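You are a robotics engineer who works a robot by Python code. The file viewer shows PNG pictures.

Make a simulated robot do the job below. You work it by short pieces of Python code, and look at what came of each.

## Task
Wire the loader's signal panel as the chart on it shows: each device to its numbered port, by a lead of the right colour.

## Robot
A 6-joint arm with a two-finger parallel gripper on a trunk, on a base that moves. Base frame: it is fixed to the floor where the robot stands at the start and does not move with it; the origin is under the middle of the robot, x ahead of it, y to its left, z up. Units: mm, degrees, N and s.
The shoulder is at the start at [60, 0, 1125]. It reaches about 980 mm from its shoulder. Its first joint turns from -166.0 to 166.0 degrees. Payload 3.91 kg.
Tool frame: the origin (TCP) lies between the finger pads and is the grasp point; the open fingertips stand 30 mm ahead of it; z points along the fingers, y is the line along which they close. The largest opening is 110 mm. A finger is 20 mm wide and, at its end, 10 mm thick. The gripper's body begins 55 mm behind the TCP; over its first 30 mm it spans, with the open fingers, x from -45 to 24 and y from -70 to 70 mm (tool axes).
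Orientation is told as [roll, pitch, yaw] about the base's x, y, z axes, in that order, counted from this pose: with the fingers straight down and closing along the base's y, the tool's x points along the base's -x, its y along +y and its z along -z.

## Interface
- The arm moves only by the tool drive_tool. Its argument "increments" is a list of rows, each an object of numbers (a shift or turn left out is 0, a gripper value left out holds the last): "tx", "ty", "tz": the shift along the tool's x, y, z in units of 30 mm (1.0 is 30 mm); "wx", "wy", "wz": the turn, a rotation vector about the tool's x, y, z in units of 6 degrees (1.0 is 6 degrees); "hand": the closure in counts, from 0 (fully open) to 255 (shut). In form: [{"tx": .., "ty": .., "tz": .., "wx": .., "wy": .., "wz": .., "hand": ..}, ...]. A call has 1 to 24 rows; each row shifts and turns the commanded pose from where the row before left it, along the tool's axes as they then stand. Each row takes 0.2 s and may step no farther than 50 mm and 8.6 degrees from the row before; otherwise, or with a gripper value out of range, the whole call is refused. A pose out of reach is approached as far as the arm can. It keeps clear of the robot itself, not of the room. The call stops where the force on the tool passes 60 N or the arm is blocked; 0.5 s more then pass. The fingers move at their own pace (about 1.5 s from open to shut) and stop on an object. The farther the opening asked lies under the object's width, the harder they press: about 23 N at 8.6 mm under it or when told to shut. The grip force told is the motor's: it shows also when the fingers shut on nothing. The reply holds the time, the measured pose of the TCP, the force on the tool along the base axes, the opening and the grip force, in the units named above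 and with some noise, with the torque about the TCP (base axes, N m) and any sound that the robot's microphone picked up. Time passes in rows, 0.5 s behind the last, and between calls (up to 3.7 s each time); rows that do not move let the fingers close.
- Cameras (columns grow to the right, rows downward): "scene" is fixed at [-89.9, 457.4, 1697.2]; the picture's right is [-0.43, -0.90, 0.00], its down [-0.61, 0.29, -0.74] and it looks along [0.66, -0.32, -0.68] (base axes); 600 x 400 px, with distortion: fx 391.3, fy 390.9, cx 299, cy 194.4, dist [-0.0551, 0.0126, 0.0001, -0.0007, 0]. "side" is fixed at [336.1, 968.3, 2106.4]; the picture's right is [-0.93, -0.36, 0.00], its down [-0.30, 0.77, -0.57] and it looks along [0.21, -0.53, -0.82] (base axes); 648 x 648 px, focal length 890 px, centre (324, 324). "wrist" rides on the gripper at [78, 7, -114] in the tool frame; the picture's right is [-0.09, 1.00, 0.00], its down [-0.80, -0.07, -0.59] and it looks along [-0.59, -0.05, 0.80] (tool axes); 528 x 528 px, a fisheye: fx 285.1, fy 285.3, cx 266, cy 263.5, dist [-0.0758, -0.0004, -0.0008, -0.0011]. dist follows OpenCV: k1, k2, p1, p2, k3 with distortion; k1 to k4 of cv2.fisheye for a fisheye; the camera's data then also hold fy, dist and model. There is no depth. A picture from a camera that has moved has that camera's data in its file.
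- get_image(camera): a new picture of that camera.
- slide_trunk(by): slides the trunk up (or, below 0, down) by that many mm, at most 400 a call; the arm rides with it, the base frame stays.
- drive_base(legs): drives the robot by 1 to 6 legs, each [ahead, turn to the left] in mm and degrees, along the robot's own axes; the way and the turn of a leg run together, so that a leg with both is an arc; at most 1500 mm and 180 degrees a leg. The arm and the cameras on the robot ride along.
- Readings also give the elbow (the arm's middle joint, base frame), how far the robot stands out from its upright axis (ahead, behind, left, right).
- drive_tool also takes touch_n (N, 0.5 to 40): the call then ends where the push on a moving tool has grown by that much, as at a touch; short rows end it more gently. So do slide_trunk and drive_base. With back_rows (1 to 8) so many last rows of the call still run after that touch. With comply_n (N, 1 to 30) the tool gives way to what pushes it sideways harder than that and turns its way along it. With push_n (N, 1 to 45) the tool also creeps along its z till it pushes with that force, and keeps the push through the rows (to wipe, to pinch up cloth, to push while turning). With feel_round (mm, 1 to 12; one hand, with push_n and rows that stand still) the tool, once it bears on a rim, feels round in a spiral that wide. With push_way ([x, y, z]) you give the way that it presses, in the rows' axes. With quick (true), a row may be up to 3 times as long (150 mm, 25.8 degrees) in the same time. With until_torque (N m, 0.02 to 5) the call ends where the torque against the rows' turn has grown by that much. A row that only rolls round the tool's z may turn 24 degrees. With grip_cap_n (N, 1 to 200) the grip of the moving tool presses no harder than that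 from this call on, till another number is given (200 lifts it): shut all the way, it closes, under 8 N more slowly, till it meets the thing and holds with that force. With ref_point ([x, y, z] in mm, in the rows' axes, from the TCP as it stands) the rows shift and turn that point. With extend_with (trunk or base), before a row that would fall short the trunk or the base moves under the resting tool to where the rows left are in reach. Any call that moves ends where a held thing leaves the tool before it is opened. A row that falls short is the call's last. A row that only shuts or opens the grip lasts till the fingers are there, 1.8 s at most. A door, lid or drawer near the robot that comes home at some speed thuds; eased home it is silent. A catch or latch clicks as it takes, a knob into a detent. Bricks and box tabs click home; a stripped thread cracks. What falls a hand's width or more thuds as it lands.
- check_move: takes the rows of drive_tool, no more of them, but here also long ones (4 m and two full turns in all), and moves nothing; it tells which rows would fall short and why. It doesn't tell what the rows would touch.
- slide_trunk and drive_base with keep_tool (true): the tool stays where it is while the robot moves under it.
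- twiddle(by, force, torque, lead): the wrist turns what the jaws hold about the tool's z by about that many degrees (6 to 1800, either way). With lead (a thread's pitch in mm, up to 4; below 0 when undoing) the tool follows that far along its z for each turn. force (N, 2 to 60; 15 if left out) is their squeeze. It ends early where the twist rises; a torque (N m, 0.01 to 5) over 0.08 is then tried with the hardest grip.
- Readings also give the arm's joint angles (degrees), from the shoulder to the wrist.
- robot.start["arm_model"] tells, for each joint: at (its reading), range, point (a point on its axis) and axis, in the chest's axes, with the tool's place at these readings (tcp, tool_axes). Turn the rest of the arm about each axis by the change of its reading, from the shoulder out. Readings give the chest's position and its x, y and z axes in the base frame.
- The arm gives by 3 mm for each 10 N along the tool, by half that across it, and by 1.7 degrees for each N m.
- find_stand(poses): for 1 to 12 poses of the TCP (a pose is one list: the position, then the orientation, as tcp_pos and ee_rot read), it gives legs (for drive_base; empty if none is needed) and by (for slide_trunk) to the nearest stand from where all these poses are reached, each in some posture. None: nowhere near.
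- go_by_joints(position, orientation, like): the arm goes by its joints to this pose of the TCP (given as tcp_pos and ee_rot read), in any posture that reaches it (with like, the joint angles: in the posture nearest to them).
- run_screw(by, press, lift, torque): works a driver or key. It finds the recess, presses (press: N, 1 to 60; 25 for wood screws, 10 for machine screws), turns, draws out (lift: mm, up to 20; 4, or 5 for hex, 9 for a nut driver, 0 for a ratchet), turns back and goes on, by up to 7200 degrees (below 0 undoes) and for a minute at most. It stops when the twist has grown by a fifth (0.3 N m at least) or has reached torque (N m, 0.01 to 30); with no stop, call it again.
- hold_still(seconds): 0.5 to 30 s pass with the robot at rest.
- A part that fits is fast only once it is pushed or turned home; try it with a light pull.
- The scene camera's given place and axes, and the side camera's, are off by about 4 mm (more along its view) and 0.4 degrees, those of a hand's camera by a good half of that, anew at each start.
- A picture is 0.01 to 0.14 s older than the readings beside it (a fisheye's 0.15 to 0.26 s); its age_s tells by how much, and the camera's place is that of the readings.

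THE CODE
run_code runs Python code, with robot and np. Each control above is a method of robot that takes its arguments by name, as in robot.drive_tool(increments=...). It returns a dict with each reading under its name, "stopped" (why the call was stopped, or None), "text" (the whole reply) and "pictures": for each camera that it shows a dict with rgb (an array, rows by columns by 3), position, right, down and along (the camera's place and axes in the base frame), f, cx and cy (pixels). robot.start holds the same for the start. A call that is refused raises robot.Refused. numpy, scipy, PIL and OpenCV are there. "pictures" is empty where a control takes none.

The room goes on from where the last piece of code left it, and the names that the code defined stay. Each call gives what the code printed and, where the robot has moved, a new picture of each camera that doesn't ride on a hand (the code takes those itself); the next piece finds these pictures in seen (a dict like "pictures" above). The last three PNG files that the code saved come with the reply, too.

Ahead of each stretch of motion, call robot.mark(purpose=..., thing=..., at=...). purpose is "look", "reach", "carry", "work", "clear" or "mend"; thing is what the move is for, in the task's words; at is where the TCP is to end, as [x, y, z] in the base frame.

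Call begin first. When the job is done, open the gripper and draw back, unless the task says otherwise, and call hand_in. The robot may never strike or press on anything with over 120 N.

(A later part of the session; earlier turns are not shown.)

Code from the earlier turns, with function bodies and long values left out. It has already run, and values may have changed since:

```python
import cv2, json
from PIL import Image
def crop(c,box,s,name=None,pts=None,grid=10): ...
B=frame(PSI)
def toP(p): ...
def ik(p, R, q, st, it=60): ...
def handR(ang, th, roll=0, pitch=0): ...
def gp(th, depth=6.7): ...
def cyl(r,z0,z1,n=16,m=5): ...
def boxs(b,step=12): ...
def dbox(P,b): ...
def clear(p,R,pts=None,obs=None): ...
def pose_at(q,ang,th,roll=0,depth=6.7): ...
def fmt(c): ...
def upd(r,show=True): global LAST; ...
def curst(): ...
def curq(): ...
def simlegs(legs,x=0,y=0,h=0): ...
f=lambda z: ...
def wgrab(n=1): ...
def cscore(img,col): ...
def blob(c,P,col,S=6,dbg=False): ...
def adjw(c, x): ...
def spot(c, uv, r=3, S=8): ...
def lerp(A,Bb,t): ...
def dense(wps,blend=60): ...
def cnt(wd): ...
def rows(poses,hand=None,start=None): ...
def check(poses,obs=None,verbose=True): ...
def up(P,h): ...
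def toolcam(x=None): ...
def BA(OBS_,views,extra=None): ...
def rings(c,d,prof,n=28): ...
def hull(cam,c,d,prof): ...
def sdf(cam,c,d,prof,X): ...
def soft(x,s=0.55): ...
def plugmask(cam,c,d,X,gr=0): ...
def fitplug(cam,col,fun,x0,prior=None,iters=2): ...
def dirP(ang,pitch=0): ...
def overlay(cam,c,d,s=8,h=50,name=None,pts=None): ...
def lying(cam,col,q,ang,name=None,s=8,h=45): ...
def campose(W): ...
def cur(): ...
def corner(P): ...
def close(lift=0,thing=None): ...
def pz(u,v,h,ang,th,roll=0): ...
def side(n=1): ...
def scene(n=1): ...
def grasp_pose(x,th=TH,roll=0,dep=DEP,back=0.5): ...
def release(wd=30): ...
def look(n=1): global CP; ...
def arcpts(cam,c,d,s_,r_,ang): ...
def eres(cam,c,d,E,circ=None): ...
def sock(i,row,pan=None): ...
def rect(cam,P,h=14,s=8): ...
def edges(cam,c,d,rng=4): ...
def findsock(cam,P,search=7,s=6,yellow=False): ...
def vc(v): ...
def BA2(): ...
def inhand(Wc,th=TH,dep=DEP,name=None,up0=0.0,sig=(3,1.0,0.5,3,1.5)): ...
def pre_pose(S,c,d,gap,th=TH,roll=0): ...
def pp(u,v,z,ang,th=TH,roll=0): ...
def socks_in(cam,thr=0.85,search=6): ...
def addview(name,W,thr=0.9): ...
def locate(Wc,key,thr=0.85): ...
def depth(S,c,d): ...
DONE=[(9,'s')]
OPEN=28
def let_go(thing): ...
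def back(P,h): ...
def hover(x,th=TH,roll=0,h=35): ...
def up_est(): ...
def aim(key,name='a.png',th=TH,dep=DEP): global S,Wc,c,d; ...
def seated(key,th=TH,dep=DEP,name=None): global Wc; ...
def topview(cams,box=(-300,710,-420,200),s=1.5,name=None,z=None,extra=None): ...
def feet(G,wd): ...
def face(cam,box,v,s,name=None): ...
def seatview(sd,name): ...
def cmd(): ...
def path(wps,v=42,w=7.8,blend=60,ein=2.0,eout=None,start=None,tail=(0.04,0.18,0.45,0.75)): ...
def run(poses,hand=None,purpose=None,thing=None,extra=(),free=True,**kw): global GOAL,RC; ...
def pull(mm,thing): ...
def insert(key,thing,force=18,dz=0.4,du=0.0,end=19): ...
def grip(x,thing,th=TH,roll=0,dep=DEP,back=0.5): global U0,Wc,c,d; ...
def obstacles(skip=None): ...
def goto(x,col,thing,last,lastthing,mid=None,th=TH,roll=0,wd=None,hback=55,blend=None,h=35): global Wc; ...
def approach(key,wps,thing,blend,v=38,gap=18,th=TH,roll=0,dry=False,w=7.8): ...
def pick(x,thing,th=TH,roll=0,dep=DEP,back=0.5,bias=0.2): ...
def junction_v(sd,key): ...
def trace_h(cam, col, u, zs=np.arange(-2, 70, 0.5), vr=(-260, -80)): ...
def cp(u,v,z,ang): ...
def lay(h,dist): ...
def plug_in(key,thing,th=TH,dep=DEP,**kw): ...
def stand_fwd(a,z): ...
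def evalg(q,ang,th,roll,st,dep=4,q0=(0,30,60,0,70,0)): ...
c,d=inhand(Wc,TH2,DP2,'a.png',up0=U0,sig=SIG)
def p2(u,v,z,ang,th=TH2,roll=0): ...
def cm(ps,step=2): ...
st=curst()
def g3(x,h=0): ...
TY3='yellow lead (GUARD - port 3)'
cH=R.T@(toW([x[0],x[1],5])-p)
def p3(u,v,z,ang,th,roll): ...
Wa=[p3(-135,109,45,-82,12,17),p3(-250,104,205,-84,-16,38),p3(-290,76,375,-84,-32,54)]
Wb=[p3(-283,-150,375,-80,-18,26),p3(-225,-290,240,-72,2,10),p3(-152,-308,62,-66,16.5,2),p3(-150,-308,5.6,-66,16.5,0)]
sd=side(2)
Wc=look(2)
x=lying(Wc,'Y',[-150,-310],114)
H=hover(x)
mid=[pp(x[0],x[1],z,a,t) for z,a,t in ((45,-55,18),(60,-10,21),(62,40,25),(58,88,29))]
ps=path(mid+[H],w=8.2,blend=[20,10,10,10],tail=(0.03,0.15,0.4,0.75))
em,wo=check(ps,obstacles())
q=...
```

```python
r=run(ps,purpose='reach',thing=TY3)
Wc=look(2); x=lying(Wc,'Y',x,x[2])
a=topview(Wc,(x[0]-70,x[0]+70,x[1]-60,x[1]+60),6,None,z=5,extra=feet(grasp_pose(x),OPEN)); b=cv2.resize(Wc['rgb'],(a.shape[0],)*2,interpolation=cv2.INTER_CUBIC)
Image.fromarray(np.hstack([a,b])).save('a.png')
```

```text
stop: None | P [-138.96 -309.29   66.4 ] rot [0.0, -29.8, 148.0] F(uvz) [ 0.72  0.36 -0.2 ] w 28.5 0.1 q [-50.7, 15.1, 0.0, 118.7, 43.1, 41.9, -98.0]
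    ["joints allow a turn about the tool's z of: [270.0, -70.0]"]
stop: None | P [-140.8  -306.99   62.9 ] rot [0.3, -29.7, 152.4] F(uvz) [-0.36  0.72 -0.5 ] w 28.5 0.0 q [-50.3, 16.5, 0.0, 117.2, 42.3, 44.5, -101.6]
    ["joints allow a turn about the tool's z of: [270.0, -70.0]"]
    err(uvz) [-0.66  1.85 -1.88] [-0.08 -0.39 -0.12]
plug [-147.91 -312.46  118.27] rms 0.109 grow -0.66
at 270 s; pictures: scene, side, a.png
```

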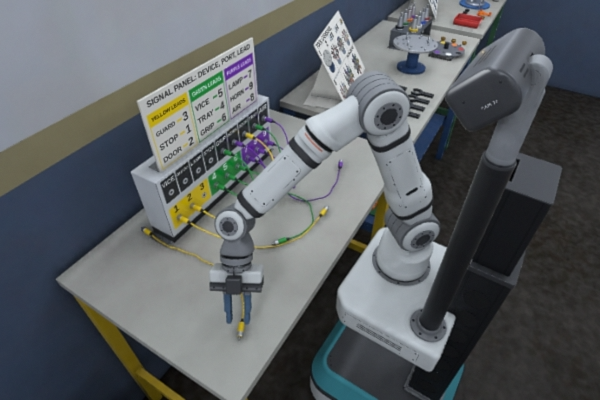

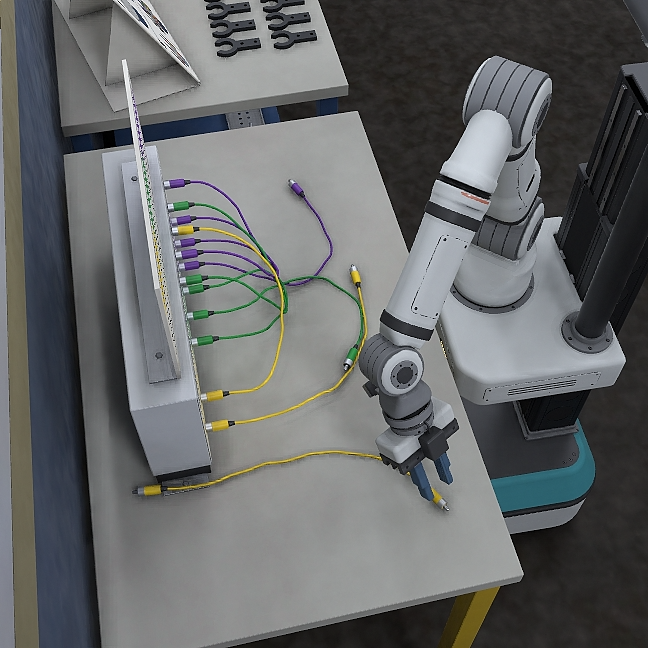

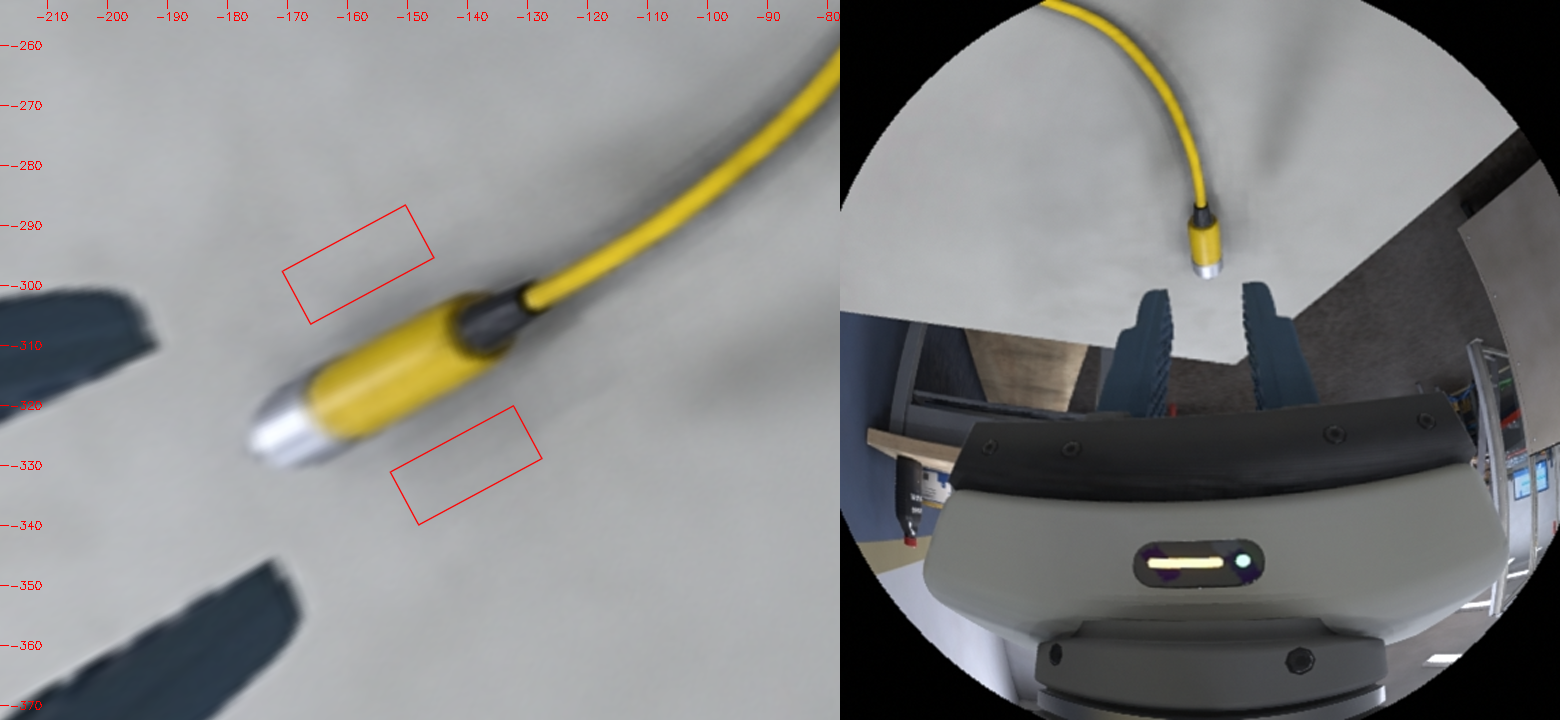

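```python
grip(x,TY3)
def tract(ps,Rp):
    Rp=np.array(Rp,float); out=[]
    for p,R in ps:
        q=toP(p+R@c); e=-(R@d)@B; e=e[:2]/np.linalg.norm(e[:2]); a=q[:2]+50*e
        r=np.sqrt(max(447**2-q[2]**2,0))*0.95-45; D=np.linalg.norm(a-Rp)
        if D>r: Rp=Rp+(a-Rp)*(1-r/D)
        out.append((q.round(),Rp.round(),round(r-D)))
    return out
Wb=[pp(x[0]-8,x[1]+8,80,116),pp(-300,-135,320,96,38),pp(-310,-215,392,72,42),pp(-140,-285,378,36,36),pp(55,-200,300,10,28),pp(103,-105,150,0),pp(103,-85,88,0)]
ps=approach((3,'s'),Wb,TY3,[35,70,60,90,90,35,22],dry=True); cm(ps)
q=curq()
for P,t in list(zip(ps,tract(ps,(-50,100))))[::2]:
    q,e,pts=ik(*P,q,st); print(t,q.round(),round(e,1),fmt(clear(*P,pts,obstacles())))
```

```text
stop: None | P [-139.02 -307.57   28.9 ] rot [-0.3, -30.4, 152.1] F(uvz) [-0.53 -0.61 -0.5 ] w 12.8 22.9 q [-50.0, 19.5, 0.0, 119.5, 47.4, 40.4, -107.8]
    ["joints allow a turn about the tool's z of: [280.0, -60.0]"]
    err(uvz) [-0.29 -0.05 -0.21] [0.04 0.48 0.06]
err [-0.61  0.78 -0.22] corner -1.3726883048270793
in hand along,side,up,pitch,yaw [ 0.66  0.05  0.59 -0.23 -0.4 ] rms 0.4 n [11, 11, 11] tip px [271.47 248.2 ]
n 35 ikerr 0.0 qmin [ -64.  -11.   53.  -28.   25. -104.] qmax [-26.  30. 121.  45.  71.  48.] dq 11.5 {'panel': 36, 'plugs4': 15, 'plugd5': 31, 'plugs2': 16, 'loopA5': 33, 'loopB8': 37, 'loopB7': 27}
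every row is in reach
(array([-151., -311.,   20.]), array([-52.,  88.]), -12) [ -50.   18.  119.   45.   42. -104.] 0.0 {}
(array([-162., -298.,   86.]), array([-52.,  87.]), 1) [-50.  14. 112.  39.  48. -93.] 0.0 {}
(array([-195., -261.,  143.]), array([-52.,  87.]), 13) [-49.  15. 101.  36.  54. -83.] 0.0 {}
(array([-229., -221.,  199.]), array([-52.,  87.]), 13) [-48.  19.  88.  34.  59. -74.] 0.0 {}
(array([-263., -182.,  255.]), array([-53.,  85.]), -2) [-48.  24.  72.  32.  65. -65.] 0.0 {}
(array([-296., -154.,  317.]), array([-85.,  46.]), -35) [-49.  30.  54.  29.  70. -51.] 0.0 {}
(array([-307., -190.,  370.]), array([-149.,  -41.]), -54) [-55.  23.  57.  19.  63. -30.] 0.0 {}
(array([-272., -230.,  389.]), array([-174.,  -97.]), -22) [-60.  13.  69.   5.  58.  -7.] 0.0 {}
(array([-201., -257.,  383.]), array([-175., -118.]), -11) [-63.   3.  81.  -8.  58.  15.] 0.0 {}
(array([-125., -265.,  368.]), array([-173., -126.]), -1) [-63.  -5.  91. -16.  62.  30.] 0.0 {}
(array([ -54., -246.,  344.]), array([-173., -126.]), 10) [-57.  -9.  98. -17.  63.  34.] 0.0 {}
(array([  10., -216.,  315.]), array([-173., -126.]), 17) [-48. -12. 104. -16.  62.  34.] 0.0 {}
(array([  58., -180.,  268.]), array([-173., -126.]), 35) [-39. -11. 110. -16.  56.  35.] 0.0 {}
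(array([  84., -141.,  209.]), array([-173., -126.]), 62) [-34.  -6. 116. -18.  46.  37.] 0.0 {}
(array([ 101., -104.,  146.]), array([-173., -126.]), 81) [-30.   0. 119. -23.  36.  43.] 0.0 {}
(array([103., -75.,  86.]), array([-173., -126.]), 96) [-28.   8. 121. -28.  27.  48.] 0.0 {'plugs4': 21, 'plugd5': 39, 'plugs2': 21, 'loopA5': 34, 'loopB8': 37, 'loopB7': 29}
(array([103., -49.,  74.]), array([-173., -126.]), 97) [-26.  12. 118. -28.  25.  46.] 0.0 {'panel': 39, 'plugs4': 16, 'plugd5': 31, 'plugs2': 17, 'loopA5': 33, 'loopB8': 37, 'loopB7': 37}
(array([103., -46.,  72.]), array([-173., -126.]), 96) [-26.  12. 117. -28.  25.  46.] 0.0 {'panel': 36, 'plugs4': 15, 'plugd5': 31, 'plugs2': 16, 'loopA5': 33, 'loopB8': 38, 'loopB7': 35}
at 271 s; pictures: scene, side
```

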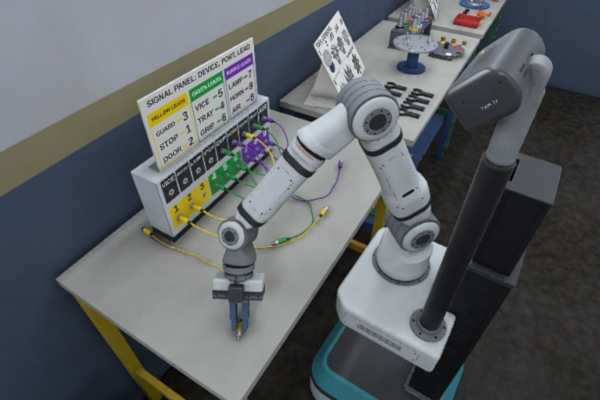

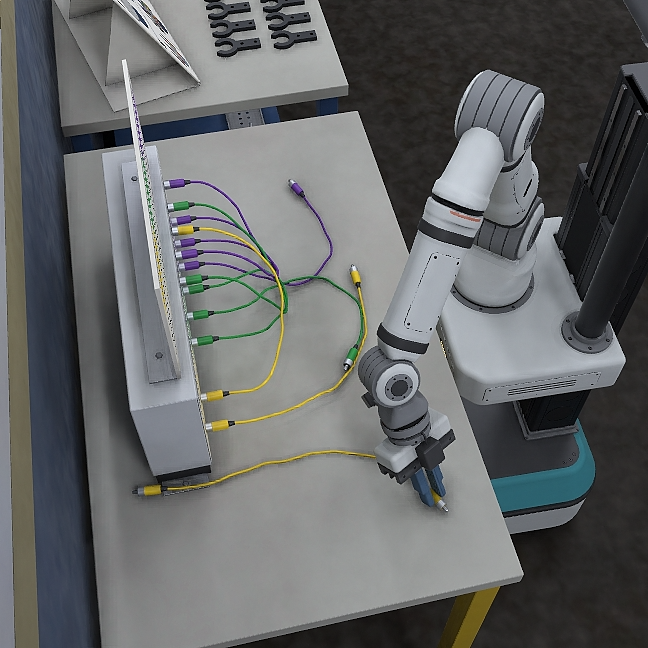

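```python
Wa=[pp(x[0]-8,x[1]+8,80,116),pp(-295,-120,322,96,38),pp(-290,-180,390,72,42),pp(-150,-235,372,38,36)]
ps=path(Wa,v=36,w=7.8,blend=[35,70,60],tail=(0.15,0.45,0.8)); em,wo=check(ps,obstacles()); assert cm(ps) and em<1
print(tract(ps,(-50,100))[-1])
r=run(ps,purpose='carry',thing=TY3)
sd=side(2); sc=scene(2)
topview(sd,(-300,410,-420,210),1.5,'a.png',z=2)
```

```text
n 21 ikerr 0.0 qmin [ -60.    1.   50.  -13.   42. -104.] qmax [-47.  32. 118.  45.  72.  23.] dq 10.4 {}
every row is in reach
(array([-151., -233.,  373.]), array([-151.,  -87.]), -2)
stop: None | P [-141.52 -244.31  396.5 ] rot [-0.3, -36.0, 71.6] F(uvz) [ 0.03 -0.5  -0.5 ] w 12.8 23.3 q [-60.4, 0.3, 0.0, 85.4, -13.6, 60.7, 23.2]
    ["joints allow a turn about the tool's z of: [150.0, -190.0]"]
    err(uvz) [ 1.37 -0.2   0.55] [ 0.15 -0.19 -0.19]
at 276 s; pictures: scene, side, a.png
```

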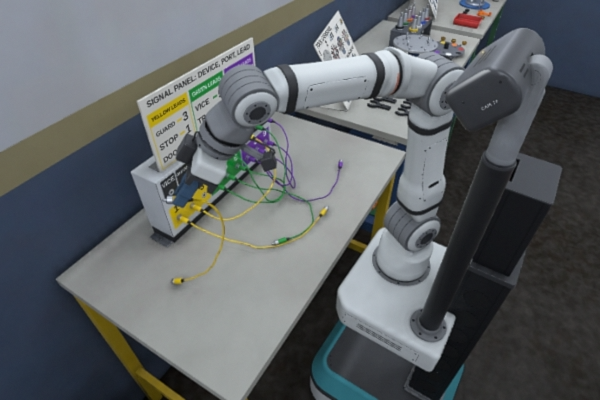

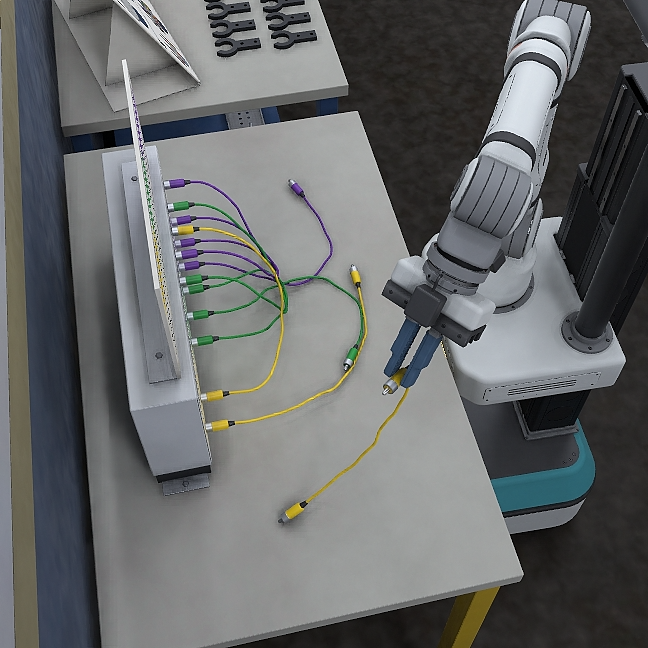

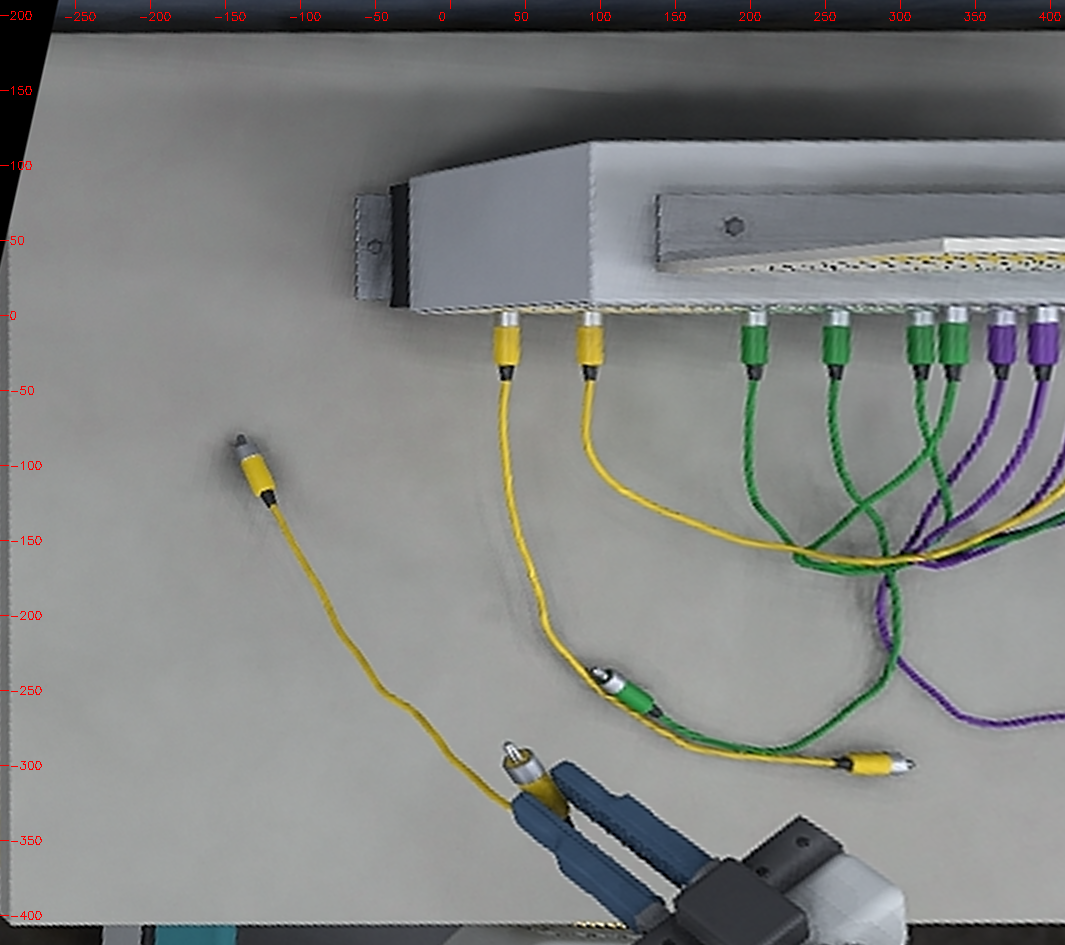

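```python
Wb=[pp(50,-190,290,10,29),pp(103,-105,150,0),pp(103,-85,88,0)]
ps=approach((3,'s'),Wb,TY3,[90,35,22],dry=True); assert cm(ps)
r=approach((3,'s'),Wb,TY3,[90,35,22])
aim((3,'s'),'b.png')
sd=side(2); topview(sd,(-300,410,-420,210),1.5,'a.png',z=2)
```

```text
n 17 ikerr 0.0 qmin [-59. -10.  87. -28.  25.  24.] qmax [-26.  12. 121. -14.  61.  48.] dq 5.2 {'panel': 36, 'plugs4': 15, 'plugd5': 31, 'plugs2': 16, 'loopA5': 33, 'loopB8': 37, 'loopB7': 27}
every row is in reach
n 17 ikerr 0.0 qmin [-59. -10.  87. -28.  25.  24.] qmax [-26.  12. 121. -14.  61.  48.] dq 5.2 {'panel': 36, 'plugs4': 15, 'plugd5': 31, 'plugs2': 16, 'loopA5': 33, 'loopB8': 37, 'loopB7': 27}
stop: None | P [102.72 -58.8   95.5 ] rot [0.4, -29.9, 33.8] F(uvz) [-0.72 -0.36 -1.1 ] w 12.8 23.3 q [-26.1, 12.1, 0.0, 117.6, -27.6, 24.9, 45.9]
    ["joints allow a turn about the tool's z of: [120.0, -220.0]"]
    err(uvz) [-0.66 -1.46 -1.08] [-0.33  0.34 -0.19]
in hand along,side,up,pitch,yaw [-0.52  0.29  0.38 -0.82 -0.38] rms 0.71 n [11, 11, 11] tip px [271.7  246.61]
sockets [('s3', 0.93)] shift [-0.47  0.08  1.34] res 0.0
tip-socket [ -0.09 -20.32  -3.12] dir [ 0.    1.   -0.02]
at 280 s; pictures: scene, side, b.png, a.png
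```

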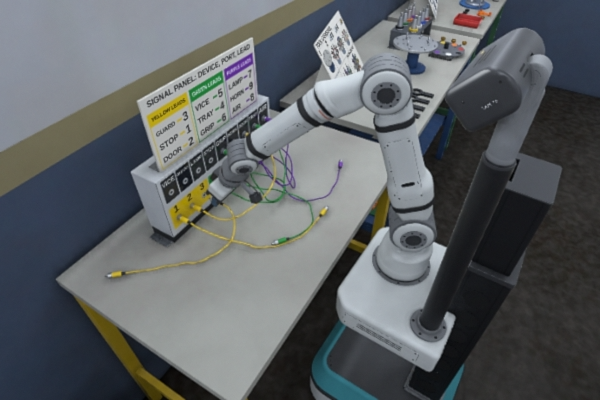

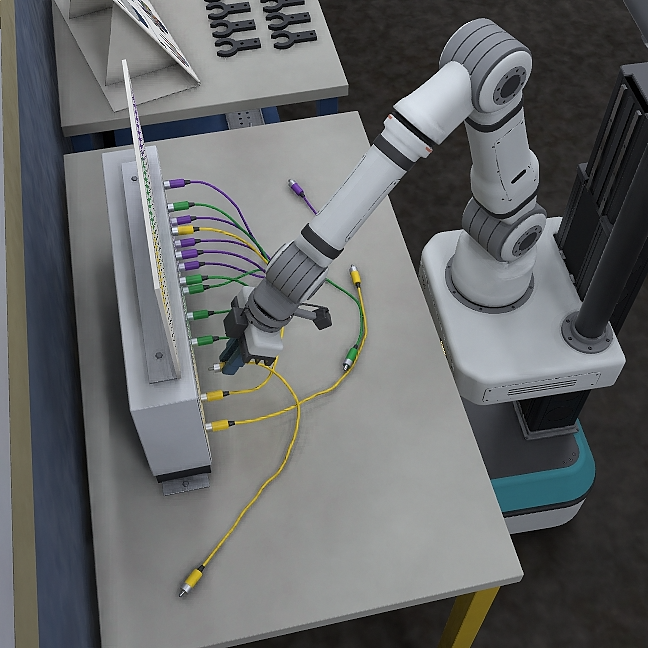

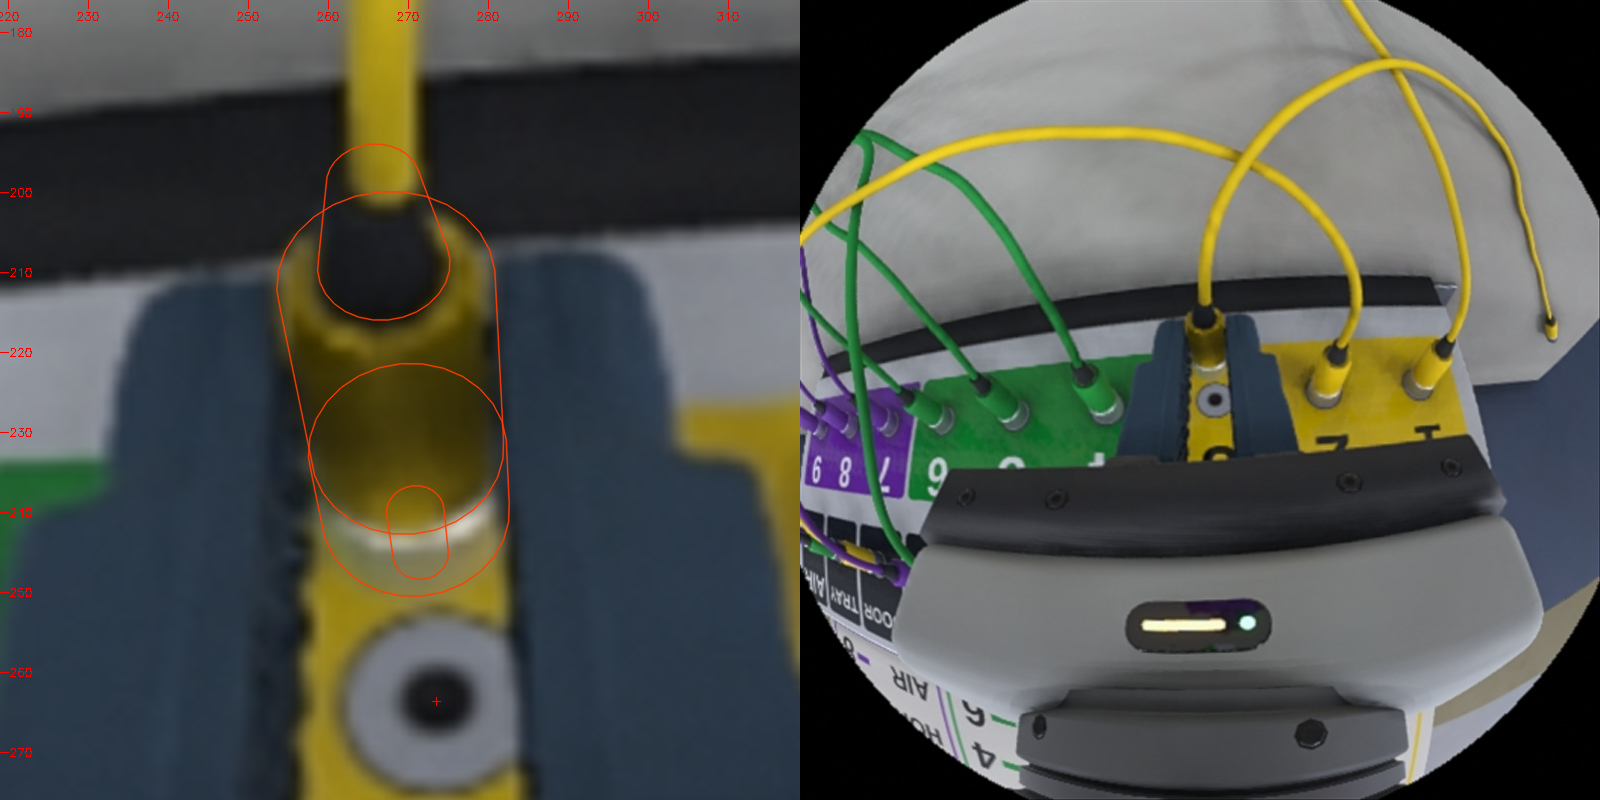

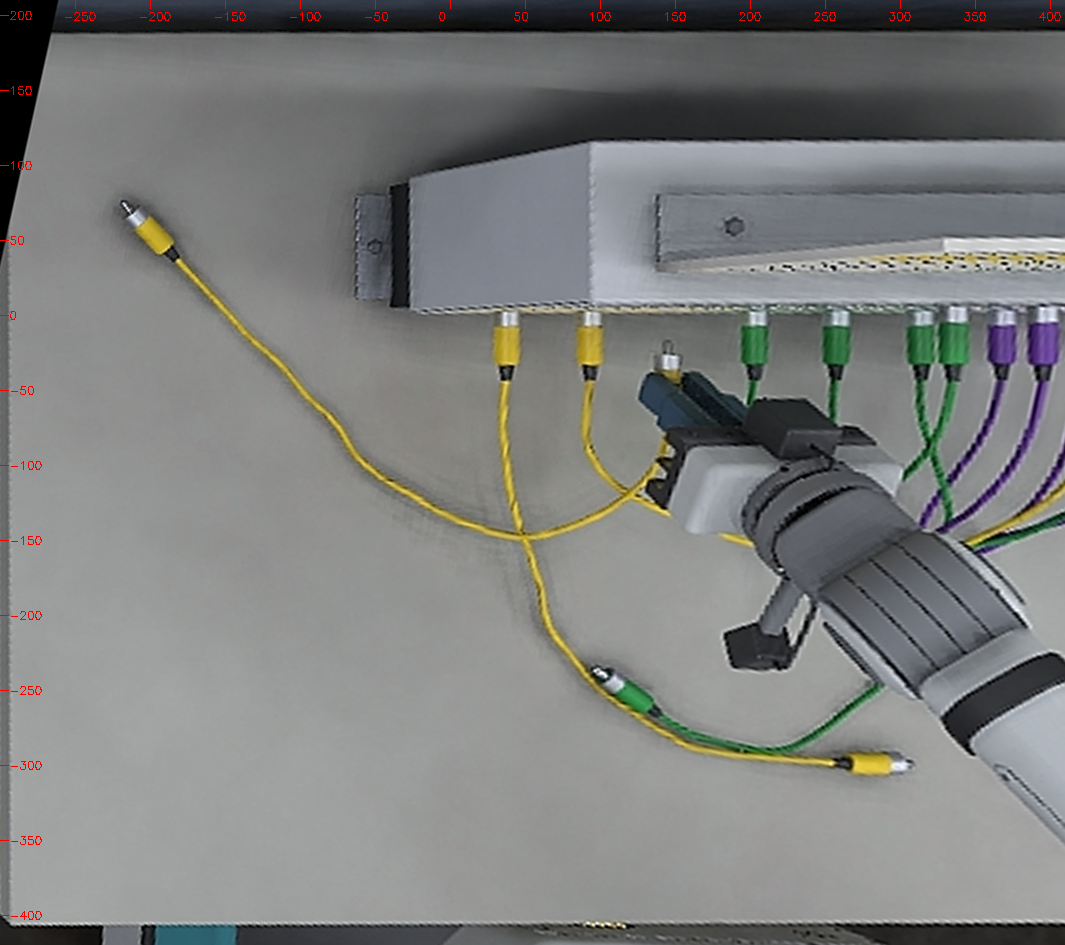

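```python
ok=plug_in((3,'s'),TY3,dz=0.1)
sd=side(3); print(ok,[(k,junction_v(sd,k)) for k in DONE[-3:]])
topview(sd,(-300,410,-420,210),1.5,'a.png',z=2)
x=lying(sd,'Y',[-200,55],43)+np.array([1,0.7,0])
```

```text
stop: stopped in row 14: the force on the tool changed by as much as was asked; the commanded pose now lies on the row's line, as far along as the tool got | P [103.1  -31.68  98.2 ] rot [0.0, -29.3, 34.2] F(uvz) [ 1.14 -4.24 -0.2 ] w 12.8 23.5 q [-24.6, 15.3, 0.0, 112.4, -23.7, 26.7, 40.4]
    ["joints allow a turn about the tool's z of: [130.0, -210.0]", 'heard: snap', "stopped in row 14: the force on the tool changed by as much as was asked; the commanded pose now lies on the row's line, as far along as the tool got"]
    err(uvz) [  0.11 -12.73  -0.58] [-0.83 -0.11  0.07]
in hand along,side,up,pitch,yaw [-0.43  0.07  0.4  -0.07 -0.13] rms 0.7 n [11, 11, 11] tip px [271.61 247.29]
seat [ 0.23  6.77 -0.75]
stop: None | P [102.94 -31.93  97.9 ] rot [-0.3, -29.8, 34.1] F(uvz) [ 0.61  2.72 -2.5 ] w 12.8 22.7 q [-24.9, 15.1, 0.0, 112.8, -25.3, 26.3, 42.1]
    ["joints allow a turn about the tool's z of: [130.0, -210.0]"]
    err(uvz) [-0.3   2.72 -0.04] [-0.32 -0.37 -0.18]
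in hand along,side,up,pitch,yaw [-0.51  0.11  0.43  0.2  -0.19] rms 0.61 n [11, 11, 11] tip px [271.63 247.47]
seat [-0.26  6.77 -0.03]
True [((2, 's'), -8.2), ((1, 's'), -8.3), ((3, 's'), -8.1)]
plug [-198.33   53.53   43.7 ] rms 0.093 grow 0.16
at 283 s; pictures: scene, side, b.png, a.png
```

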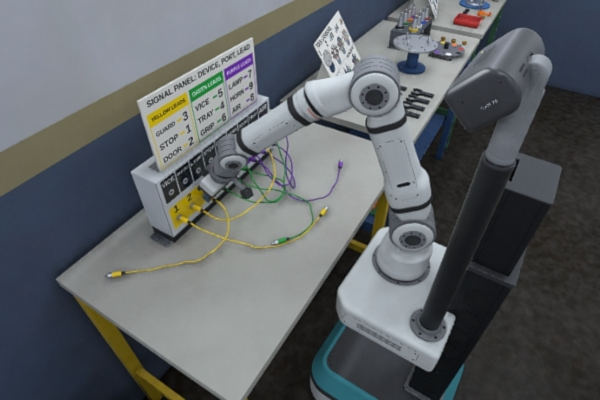

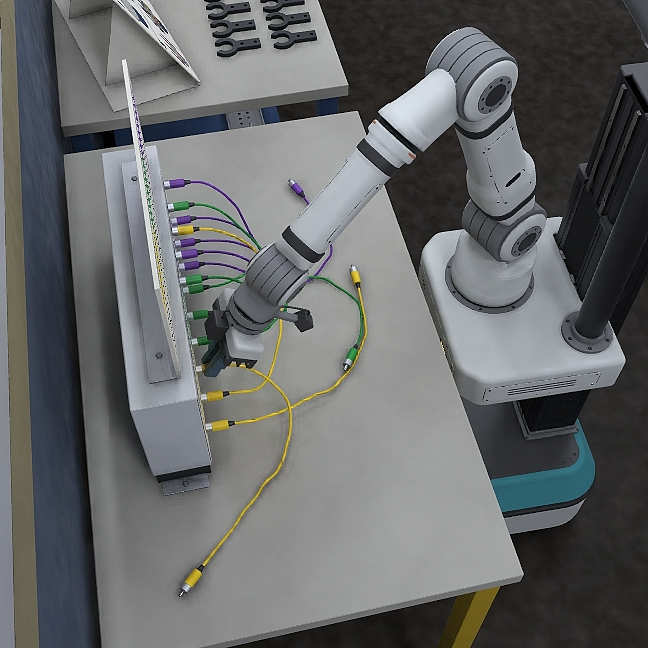

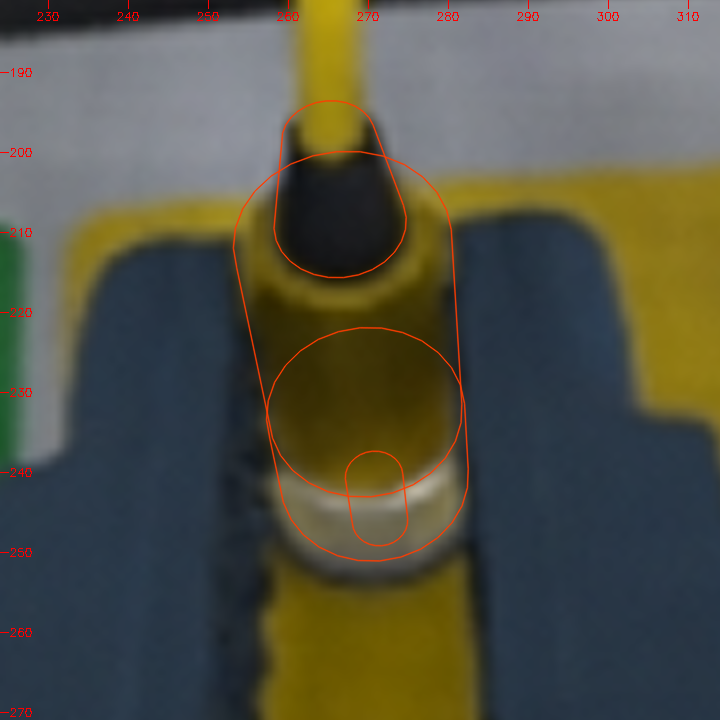

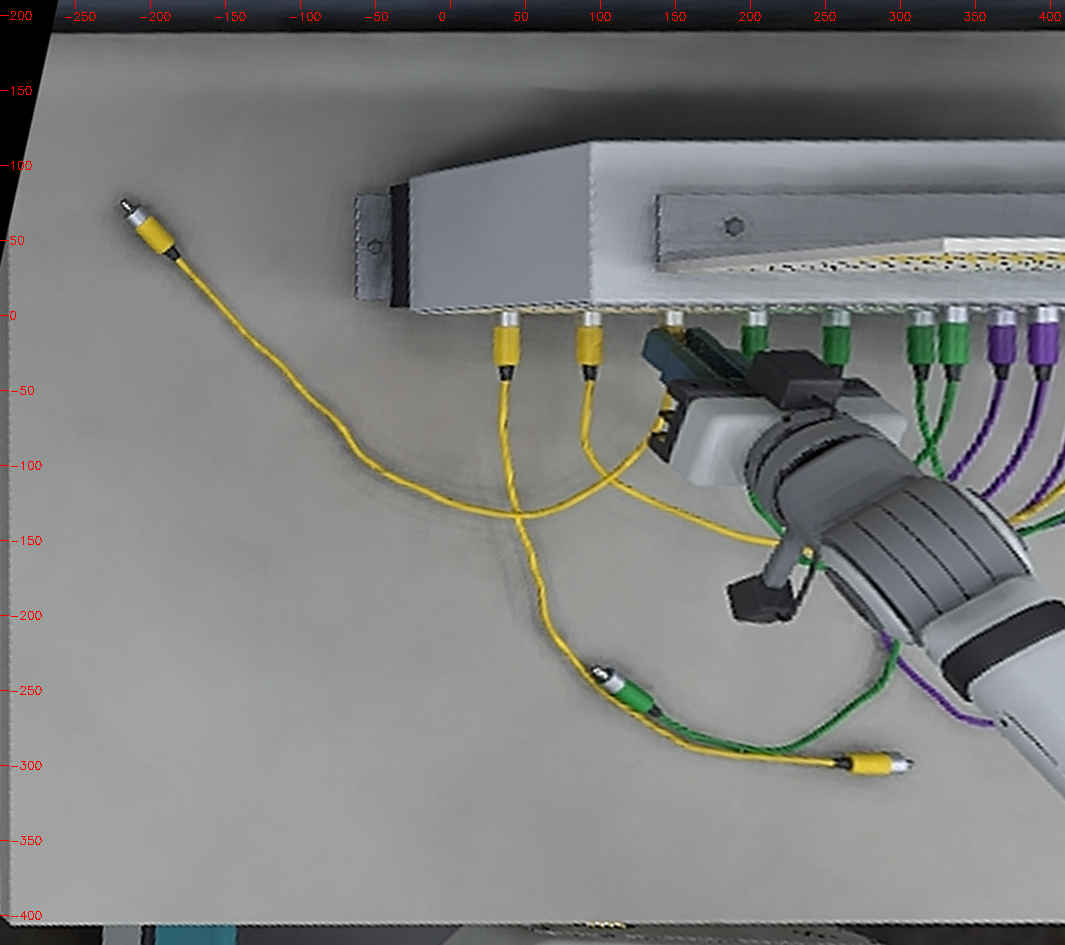

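```python
H=hover(x)
mid=[pp(-20,-105,160,15),pp(-175,15,135,40)]
wps=[back(cur(),60)]+mid+[up(H,50),H]
ps=path(wps,blend=[35,80,80,60],tail=(0.01,0.08,0.25,0.5,0.8)); em,wo=check(ps,obstacles((3,'s'))); cm(ps+[grasp_pose(x)]*2)
q=curq()
for P in ps[::2]+[grasp_pose(x)]:
    q,e,pts=ik(*P,q,st); print(toP(P[0]).round(),q.round(),round(e,1),fmt(clear(*P,pts,obstacles((3,'s')))))
```

```text
n 16 ikerr 0.0 qmin [-41.   7.  68. -24.  28. -10.] qmax [-25.  44. 113.   6.  42.  41.] dq 8.2 {'panel': 18, 'arm_panel': 34, 'plugs4': 21, 'plugd5': 32, 'plugs2': 19, 'loopA5': 34}
every row is in reach
[102. -39. 112.] [-25.  13. 113. -24.  28.  41.] 0.0 {'panel': 18, 'plugs4': 21, 'plugd5': 32, 'plugs2': 19, 'loopA5': 34}
[ 71. -75. 159.] [-30.   7. 113. -21.  34.  38.] 0.0 {}
[ -3. -97. 177.] [-38.   8. 109. -18.  36.  34.] 0.0 {}
[-76. -67. 175.] [-40.  16.  98. -11.  37.  21.] 0.0 {}
[-137.  -17.  163.] [-40.  27.  83.  -3.  40.   5.] 0.0 {'panel': 26}
[-183.   34.  128.] [-40.  39.  69.   4.  42.  -7.] 0.0 {}
[-190.   47.   78.] [-39.  43.  69.   6.  38. -10.] 0.0 {'arm_panel': 39}
[-190.   47.   65.] [-39.  44.  70.   6.  36. -10.] 0.0 {'arm_panel': 34}
[-190.   47.   30.] [-39.  46.  72.   6.  32. -11.] 0.0 {'arm_panel': 30}
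at 283 s; pictures: scene, side
```

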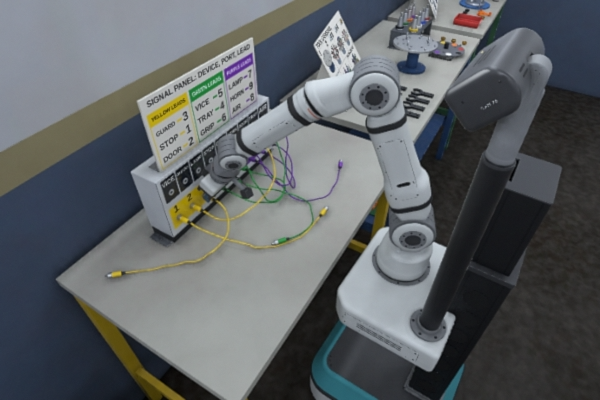

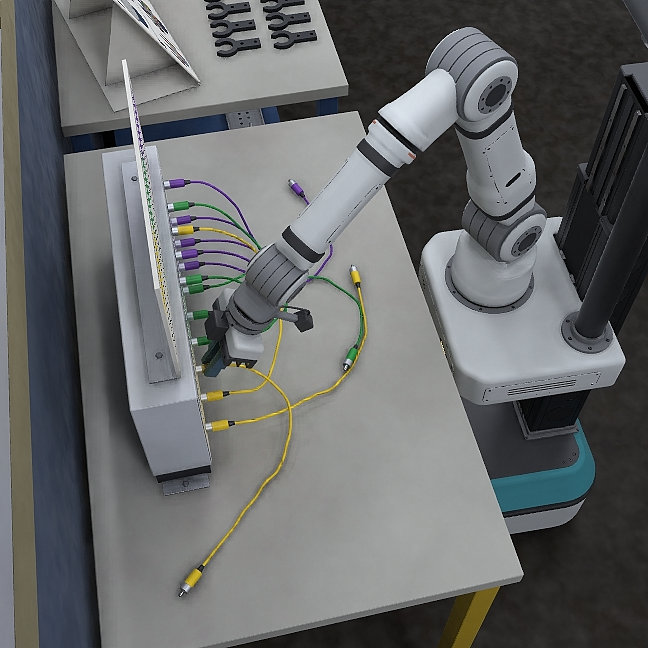

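```python
x=goto(x,'Y',TY3,(3,'s'),TY3,mid=[pp(-25,-108,155,15),pp(-180,10,125,40)],hback=60)
```

```text
stop: None | P [103.72 -33.65  97.9 ] rot [0.0, -30.4, 34.0] F(uvz) [ 0.08 -0.42  0.8 ] w 27.8 0.0 q [-24.9, 14.8, 0.0, 113.4, -25.9, 25.6, 42.8]
    ['mean force: [1.48, 0.21, -1.0]', "joints allow a turn about the tool's z of: [130.0, -210.0]"]
n 16 ikerr 0.0 qmin [-41.   7.  68. -24.  27. -10.] qmax [-25.  44. 114.   6.  42.  42.] dq 8.2 {'panel': 21, 'arm_panel': 34, 'plugs4': 20, 'plugd5': 30, 'plugs2': 21, 'loopA5': 33}
stop: None | P [-191.87   45.18   65.1 ] rot [-0.1, -30.0, 77.5] F(uvz) [0.36 0.36 0.3 ] w 27.8 0.0 q [-39.6, 44.2, 0.0, 69.7, 5.5, 36.4, -10.3]
    ["joints allow a turn about the tool's z of: [180.0, -160.0]"]
    err(uvz) [-1.74 -1.51  0.32] [ 0.06 -0.06  0.14]
plug [-198.17   55.19   43.82] rms 0.071 grow -0.48
at 288 s; pictures: scene, side, a.png
```

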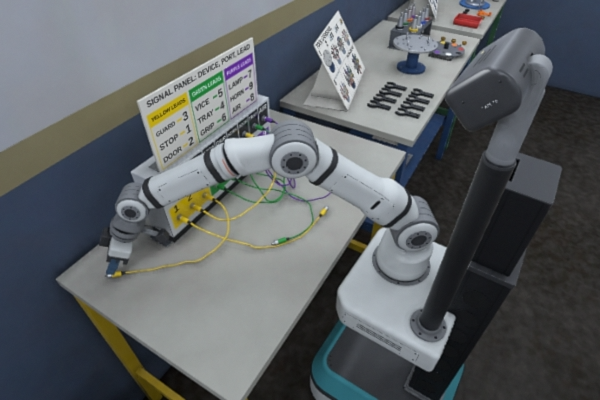

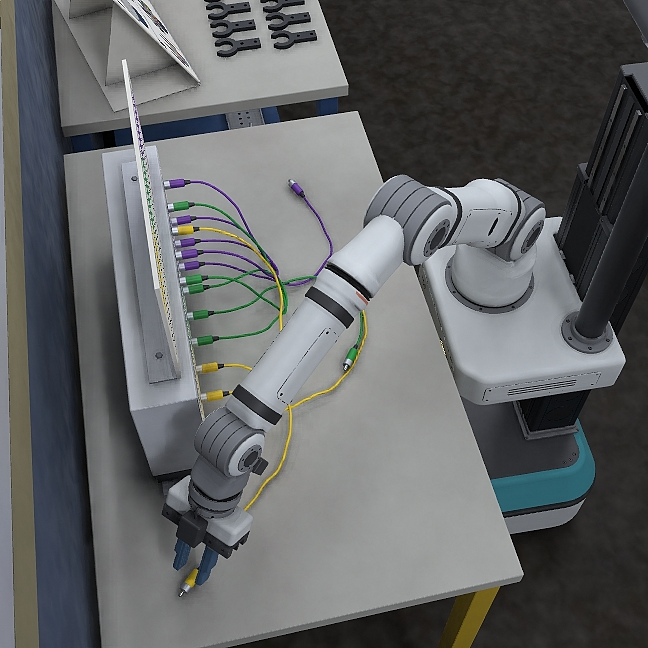

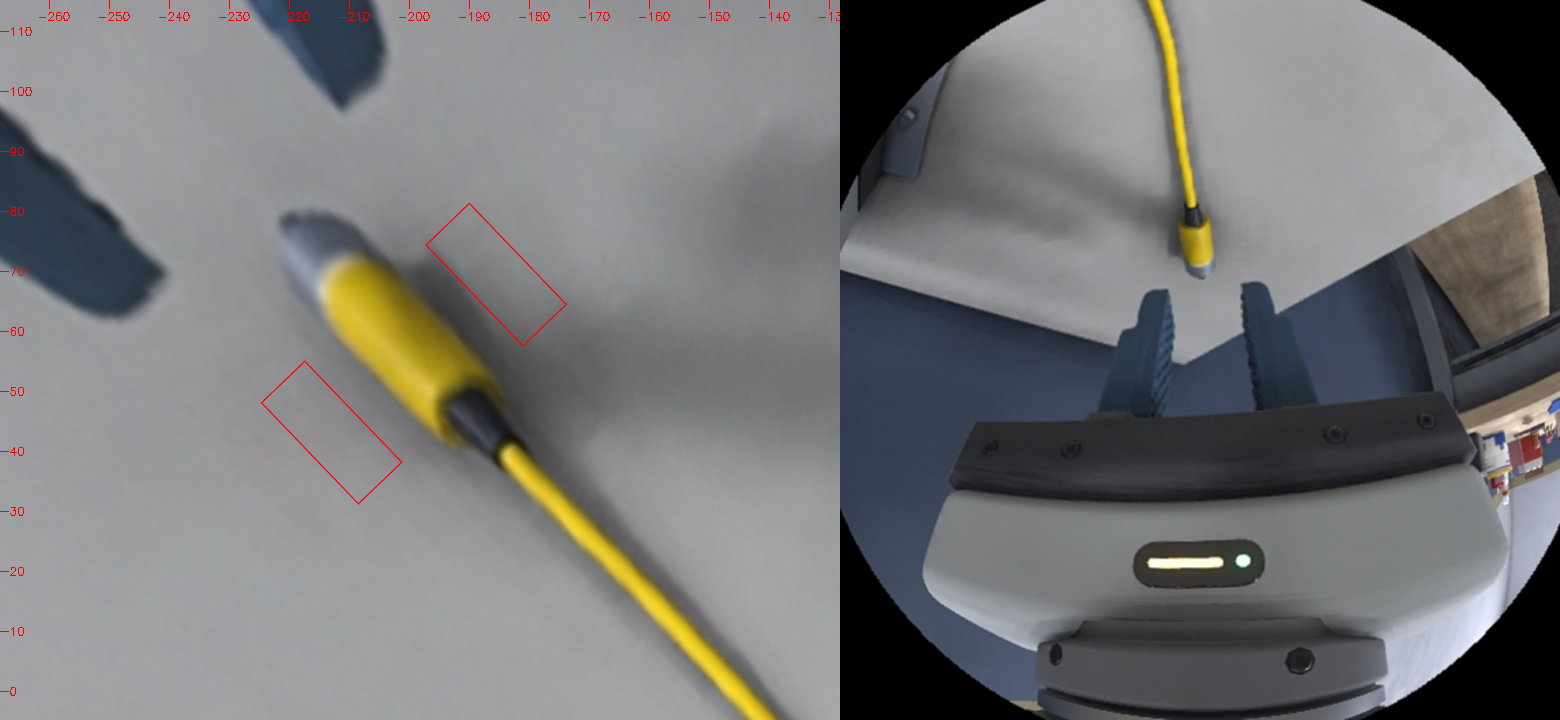

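```python
grip(x,TY3)
Wb=[pp(x[0]+3,x[1]-12,80,x[2]),pp(-135,-95,195,22),pp(48,-118,182,1)]
ps=approach((2,'d'),Wb,TY3,[40,90,45],dry=True); assert cm(ps)
r=approach((2,'d'),Wb,TY3,[40,90,45])
aim((2,'d'),'b.png')
sd=side(2); topview(sd,(-300,410,-420,210),1.5,'a.png',z=2)
```

```text
stop: None | P [-190.24   48.9    28.4 ] rot [0.0, -29.8, 77.3] F(uvz) [-0.44 -0.31  0.2 ] w 12.3 22.8 q [-39.3, 46.5, 0.0, 71.0, 6.3, 32.9, -11.4]
    ["joints allow a turn about the tool's z of: [180.0, -160.0]"]
    err(uvz) [ 0.72  1.22 -1.99] [-0.14 -0.14 -0.13]
err [ 0.27  1.12 -0.34] corner -1.5621470427165605
in hand along,side,up,pitch,yaw [-2.97  0.13  0.39 -0.55 -0.09] rms 0.65 n [11, 11, 11] tip px [271.47 245.1 ]
n 17 ikerr 0.0 qmin [-46.   3.  70. -23.  34. -11.] qmax [-32.  45. 111.   6.  45.  47.] dq 8.7 {'panel': 33, 'arm_panel': 31}
every row is in reach
n 17 ikerr 0.0 qmin [-46.   3.  70. -23.  34. -11.] qmax [-32.  45. 111.   6.  45.  47.] dq 8.7 {'panel': 33, 'arm_panel': 31}
stop: None | P [ 50.63 -52.99 189.  ] rot [0.1, -30.5, 33.5] F(uvz) [-0.47  0.55 -1.1 ] w 12.4 23.1 q [-31.9, 9.7, 0.0, 104.8, -22.3, 40.5, 43.2]
    ["joints allow a turn about the tool's z of: [130.0, -210.0]"]
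    err(uvz) [-0.64  1.01  0.12] [-0.05  0.09 -0.33]
in hand along,side,up,pitch,yaw [-3.63  0.08  0.46 -0.08 -0.03] rms 0.49 n [11, 11, 11] tip px [271.4 245.1]
sockets [('d1', 0.98), ('d2', 0.86), ('d3', 0.99), ('d4', 0.99)] shift [ 0.54  1.21 -0.03] res 0.33
tip-socket [ -0.29 -18.54   0.67] dir [0.   1.   0.01]
at 293 s; pictures: scene, side, b.png, a.png
```

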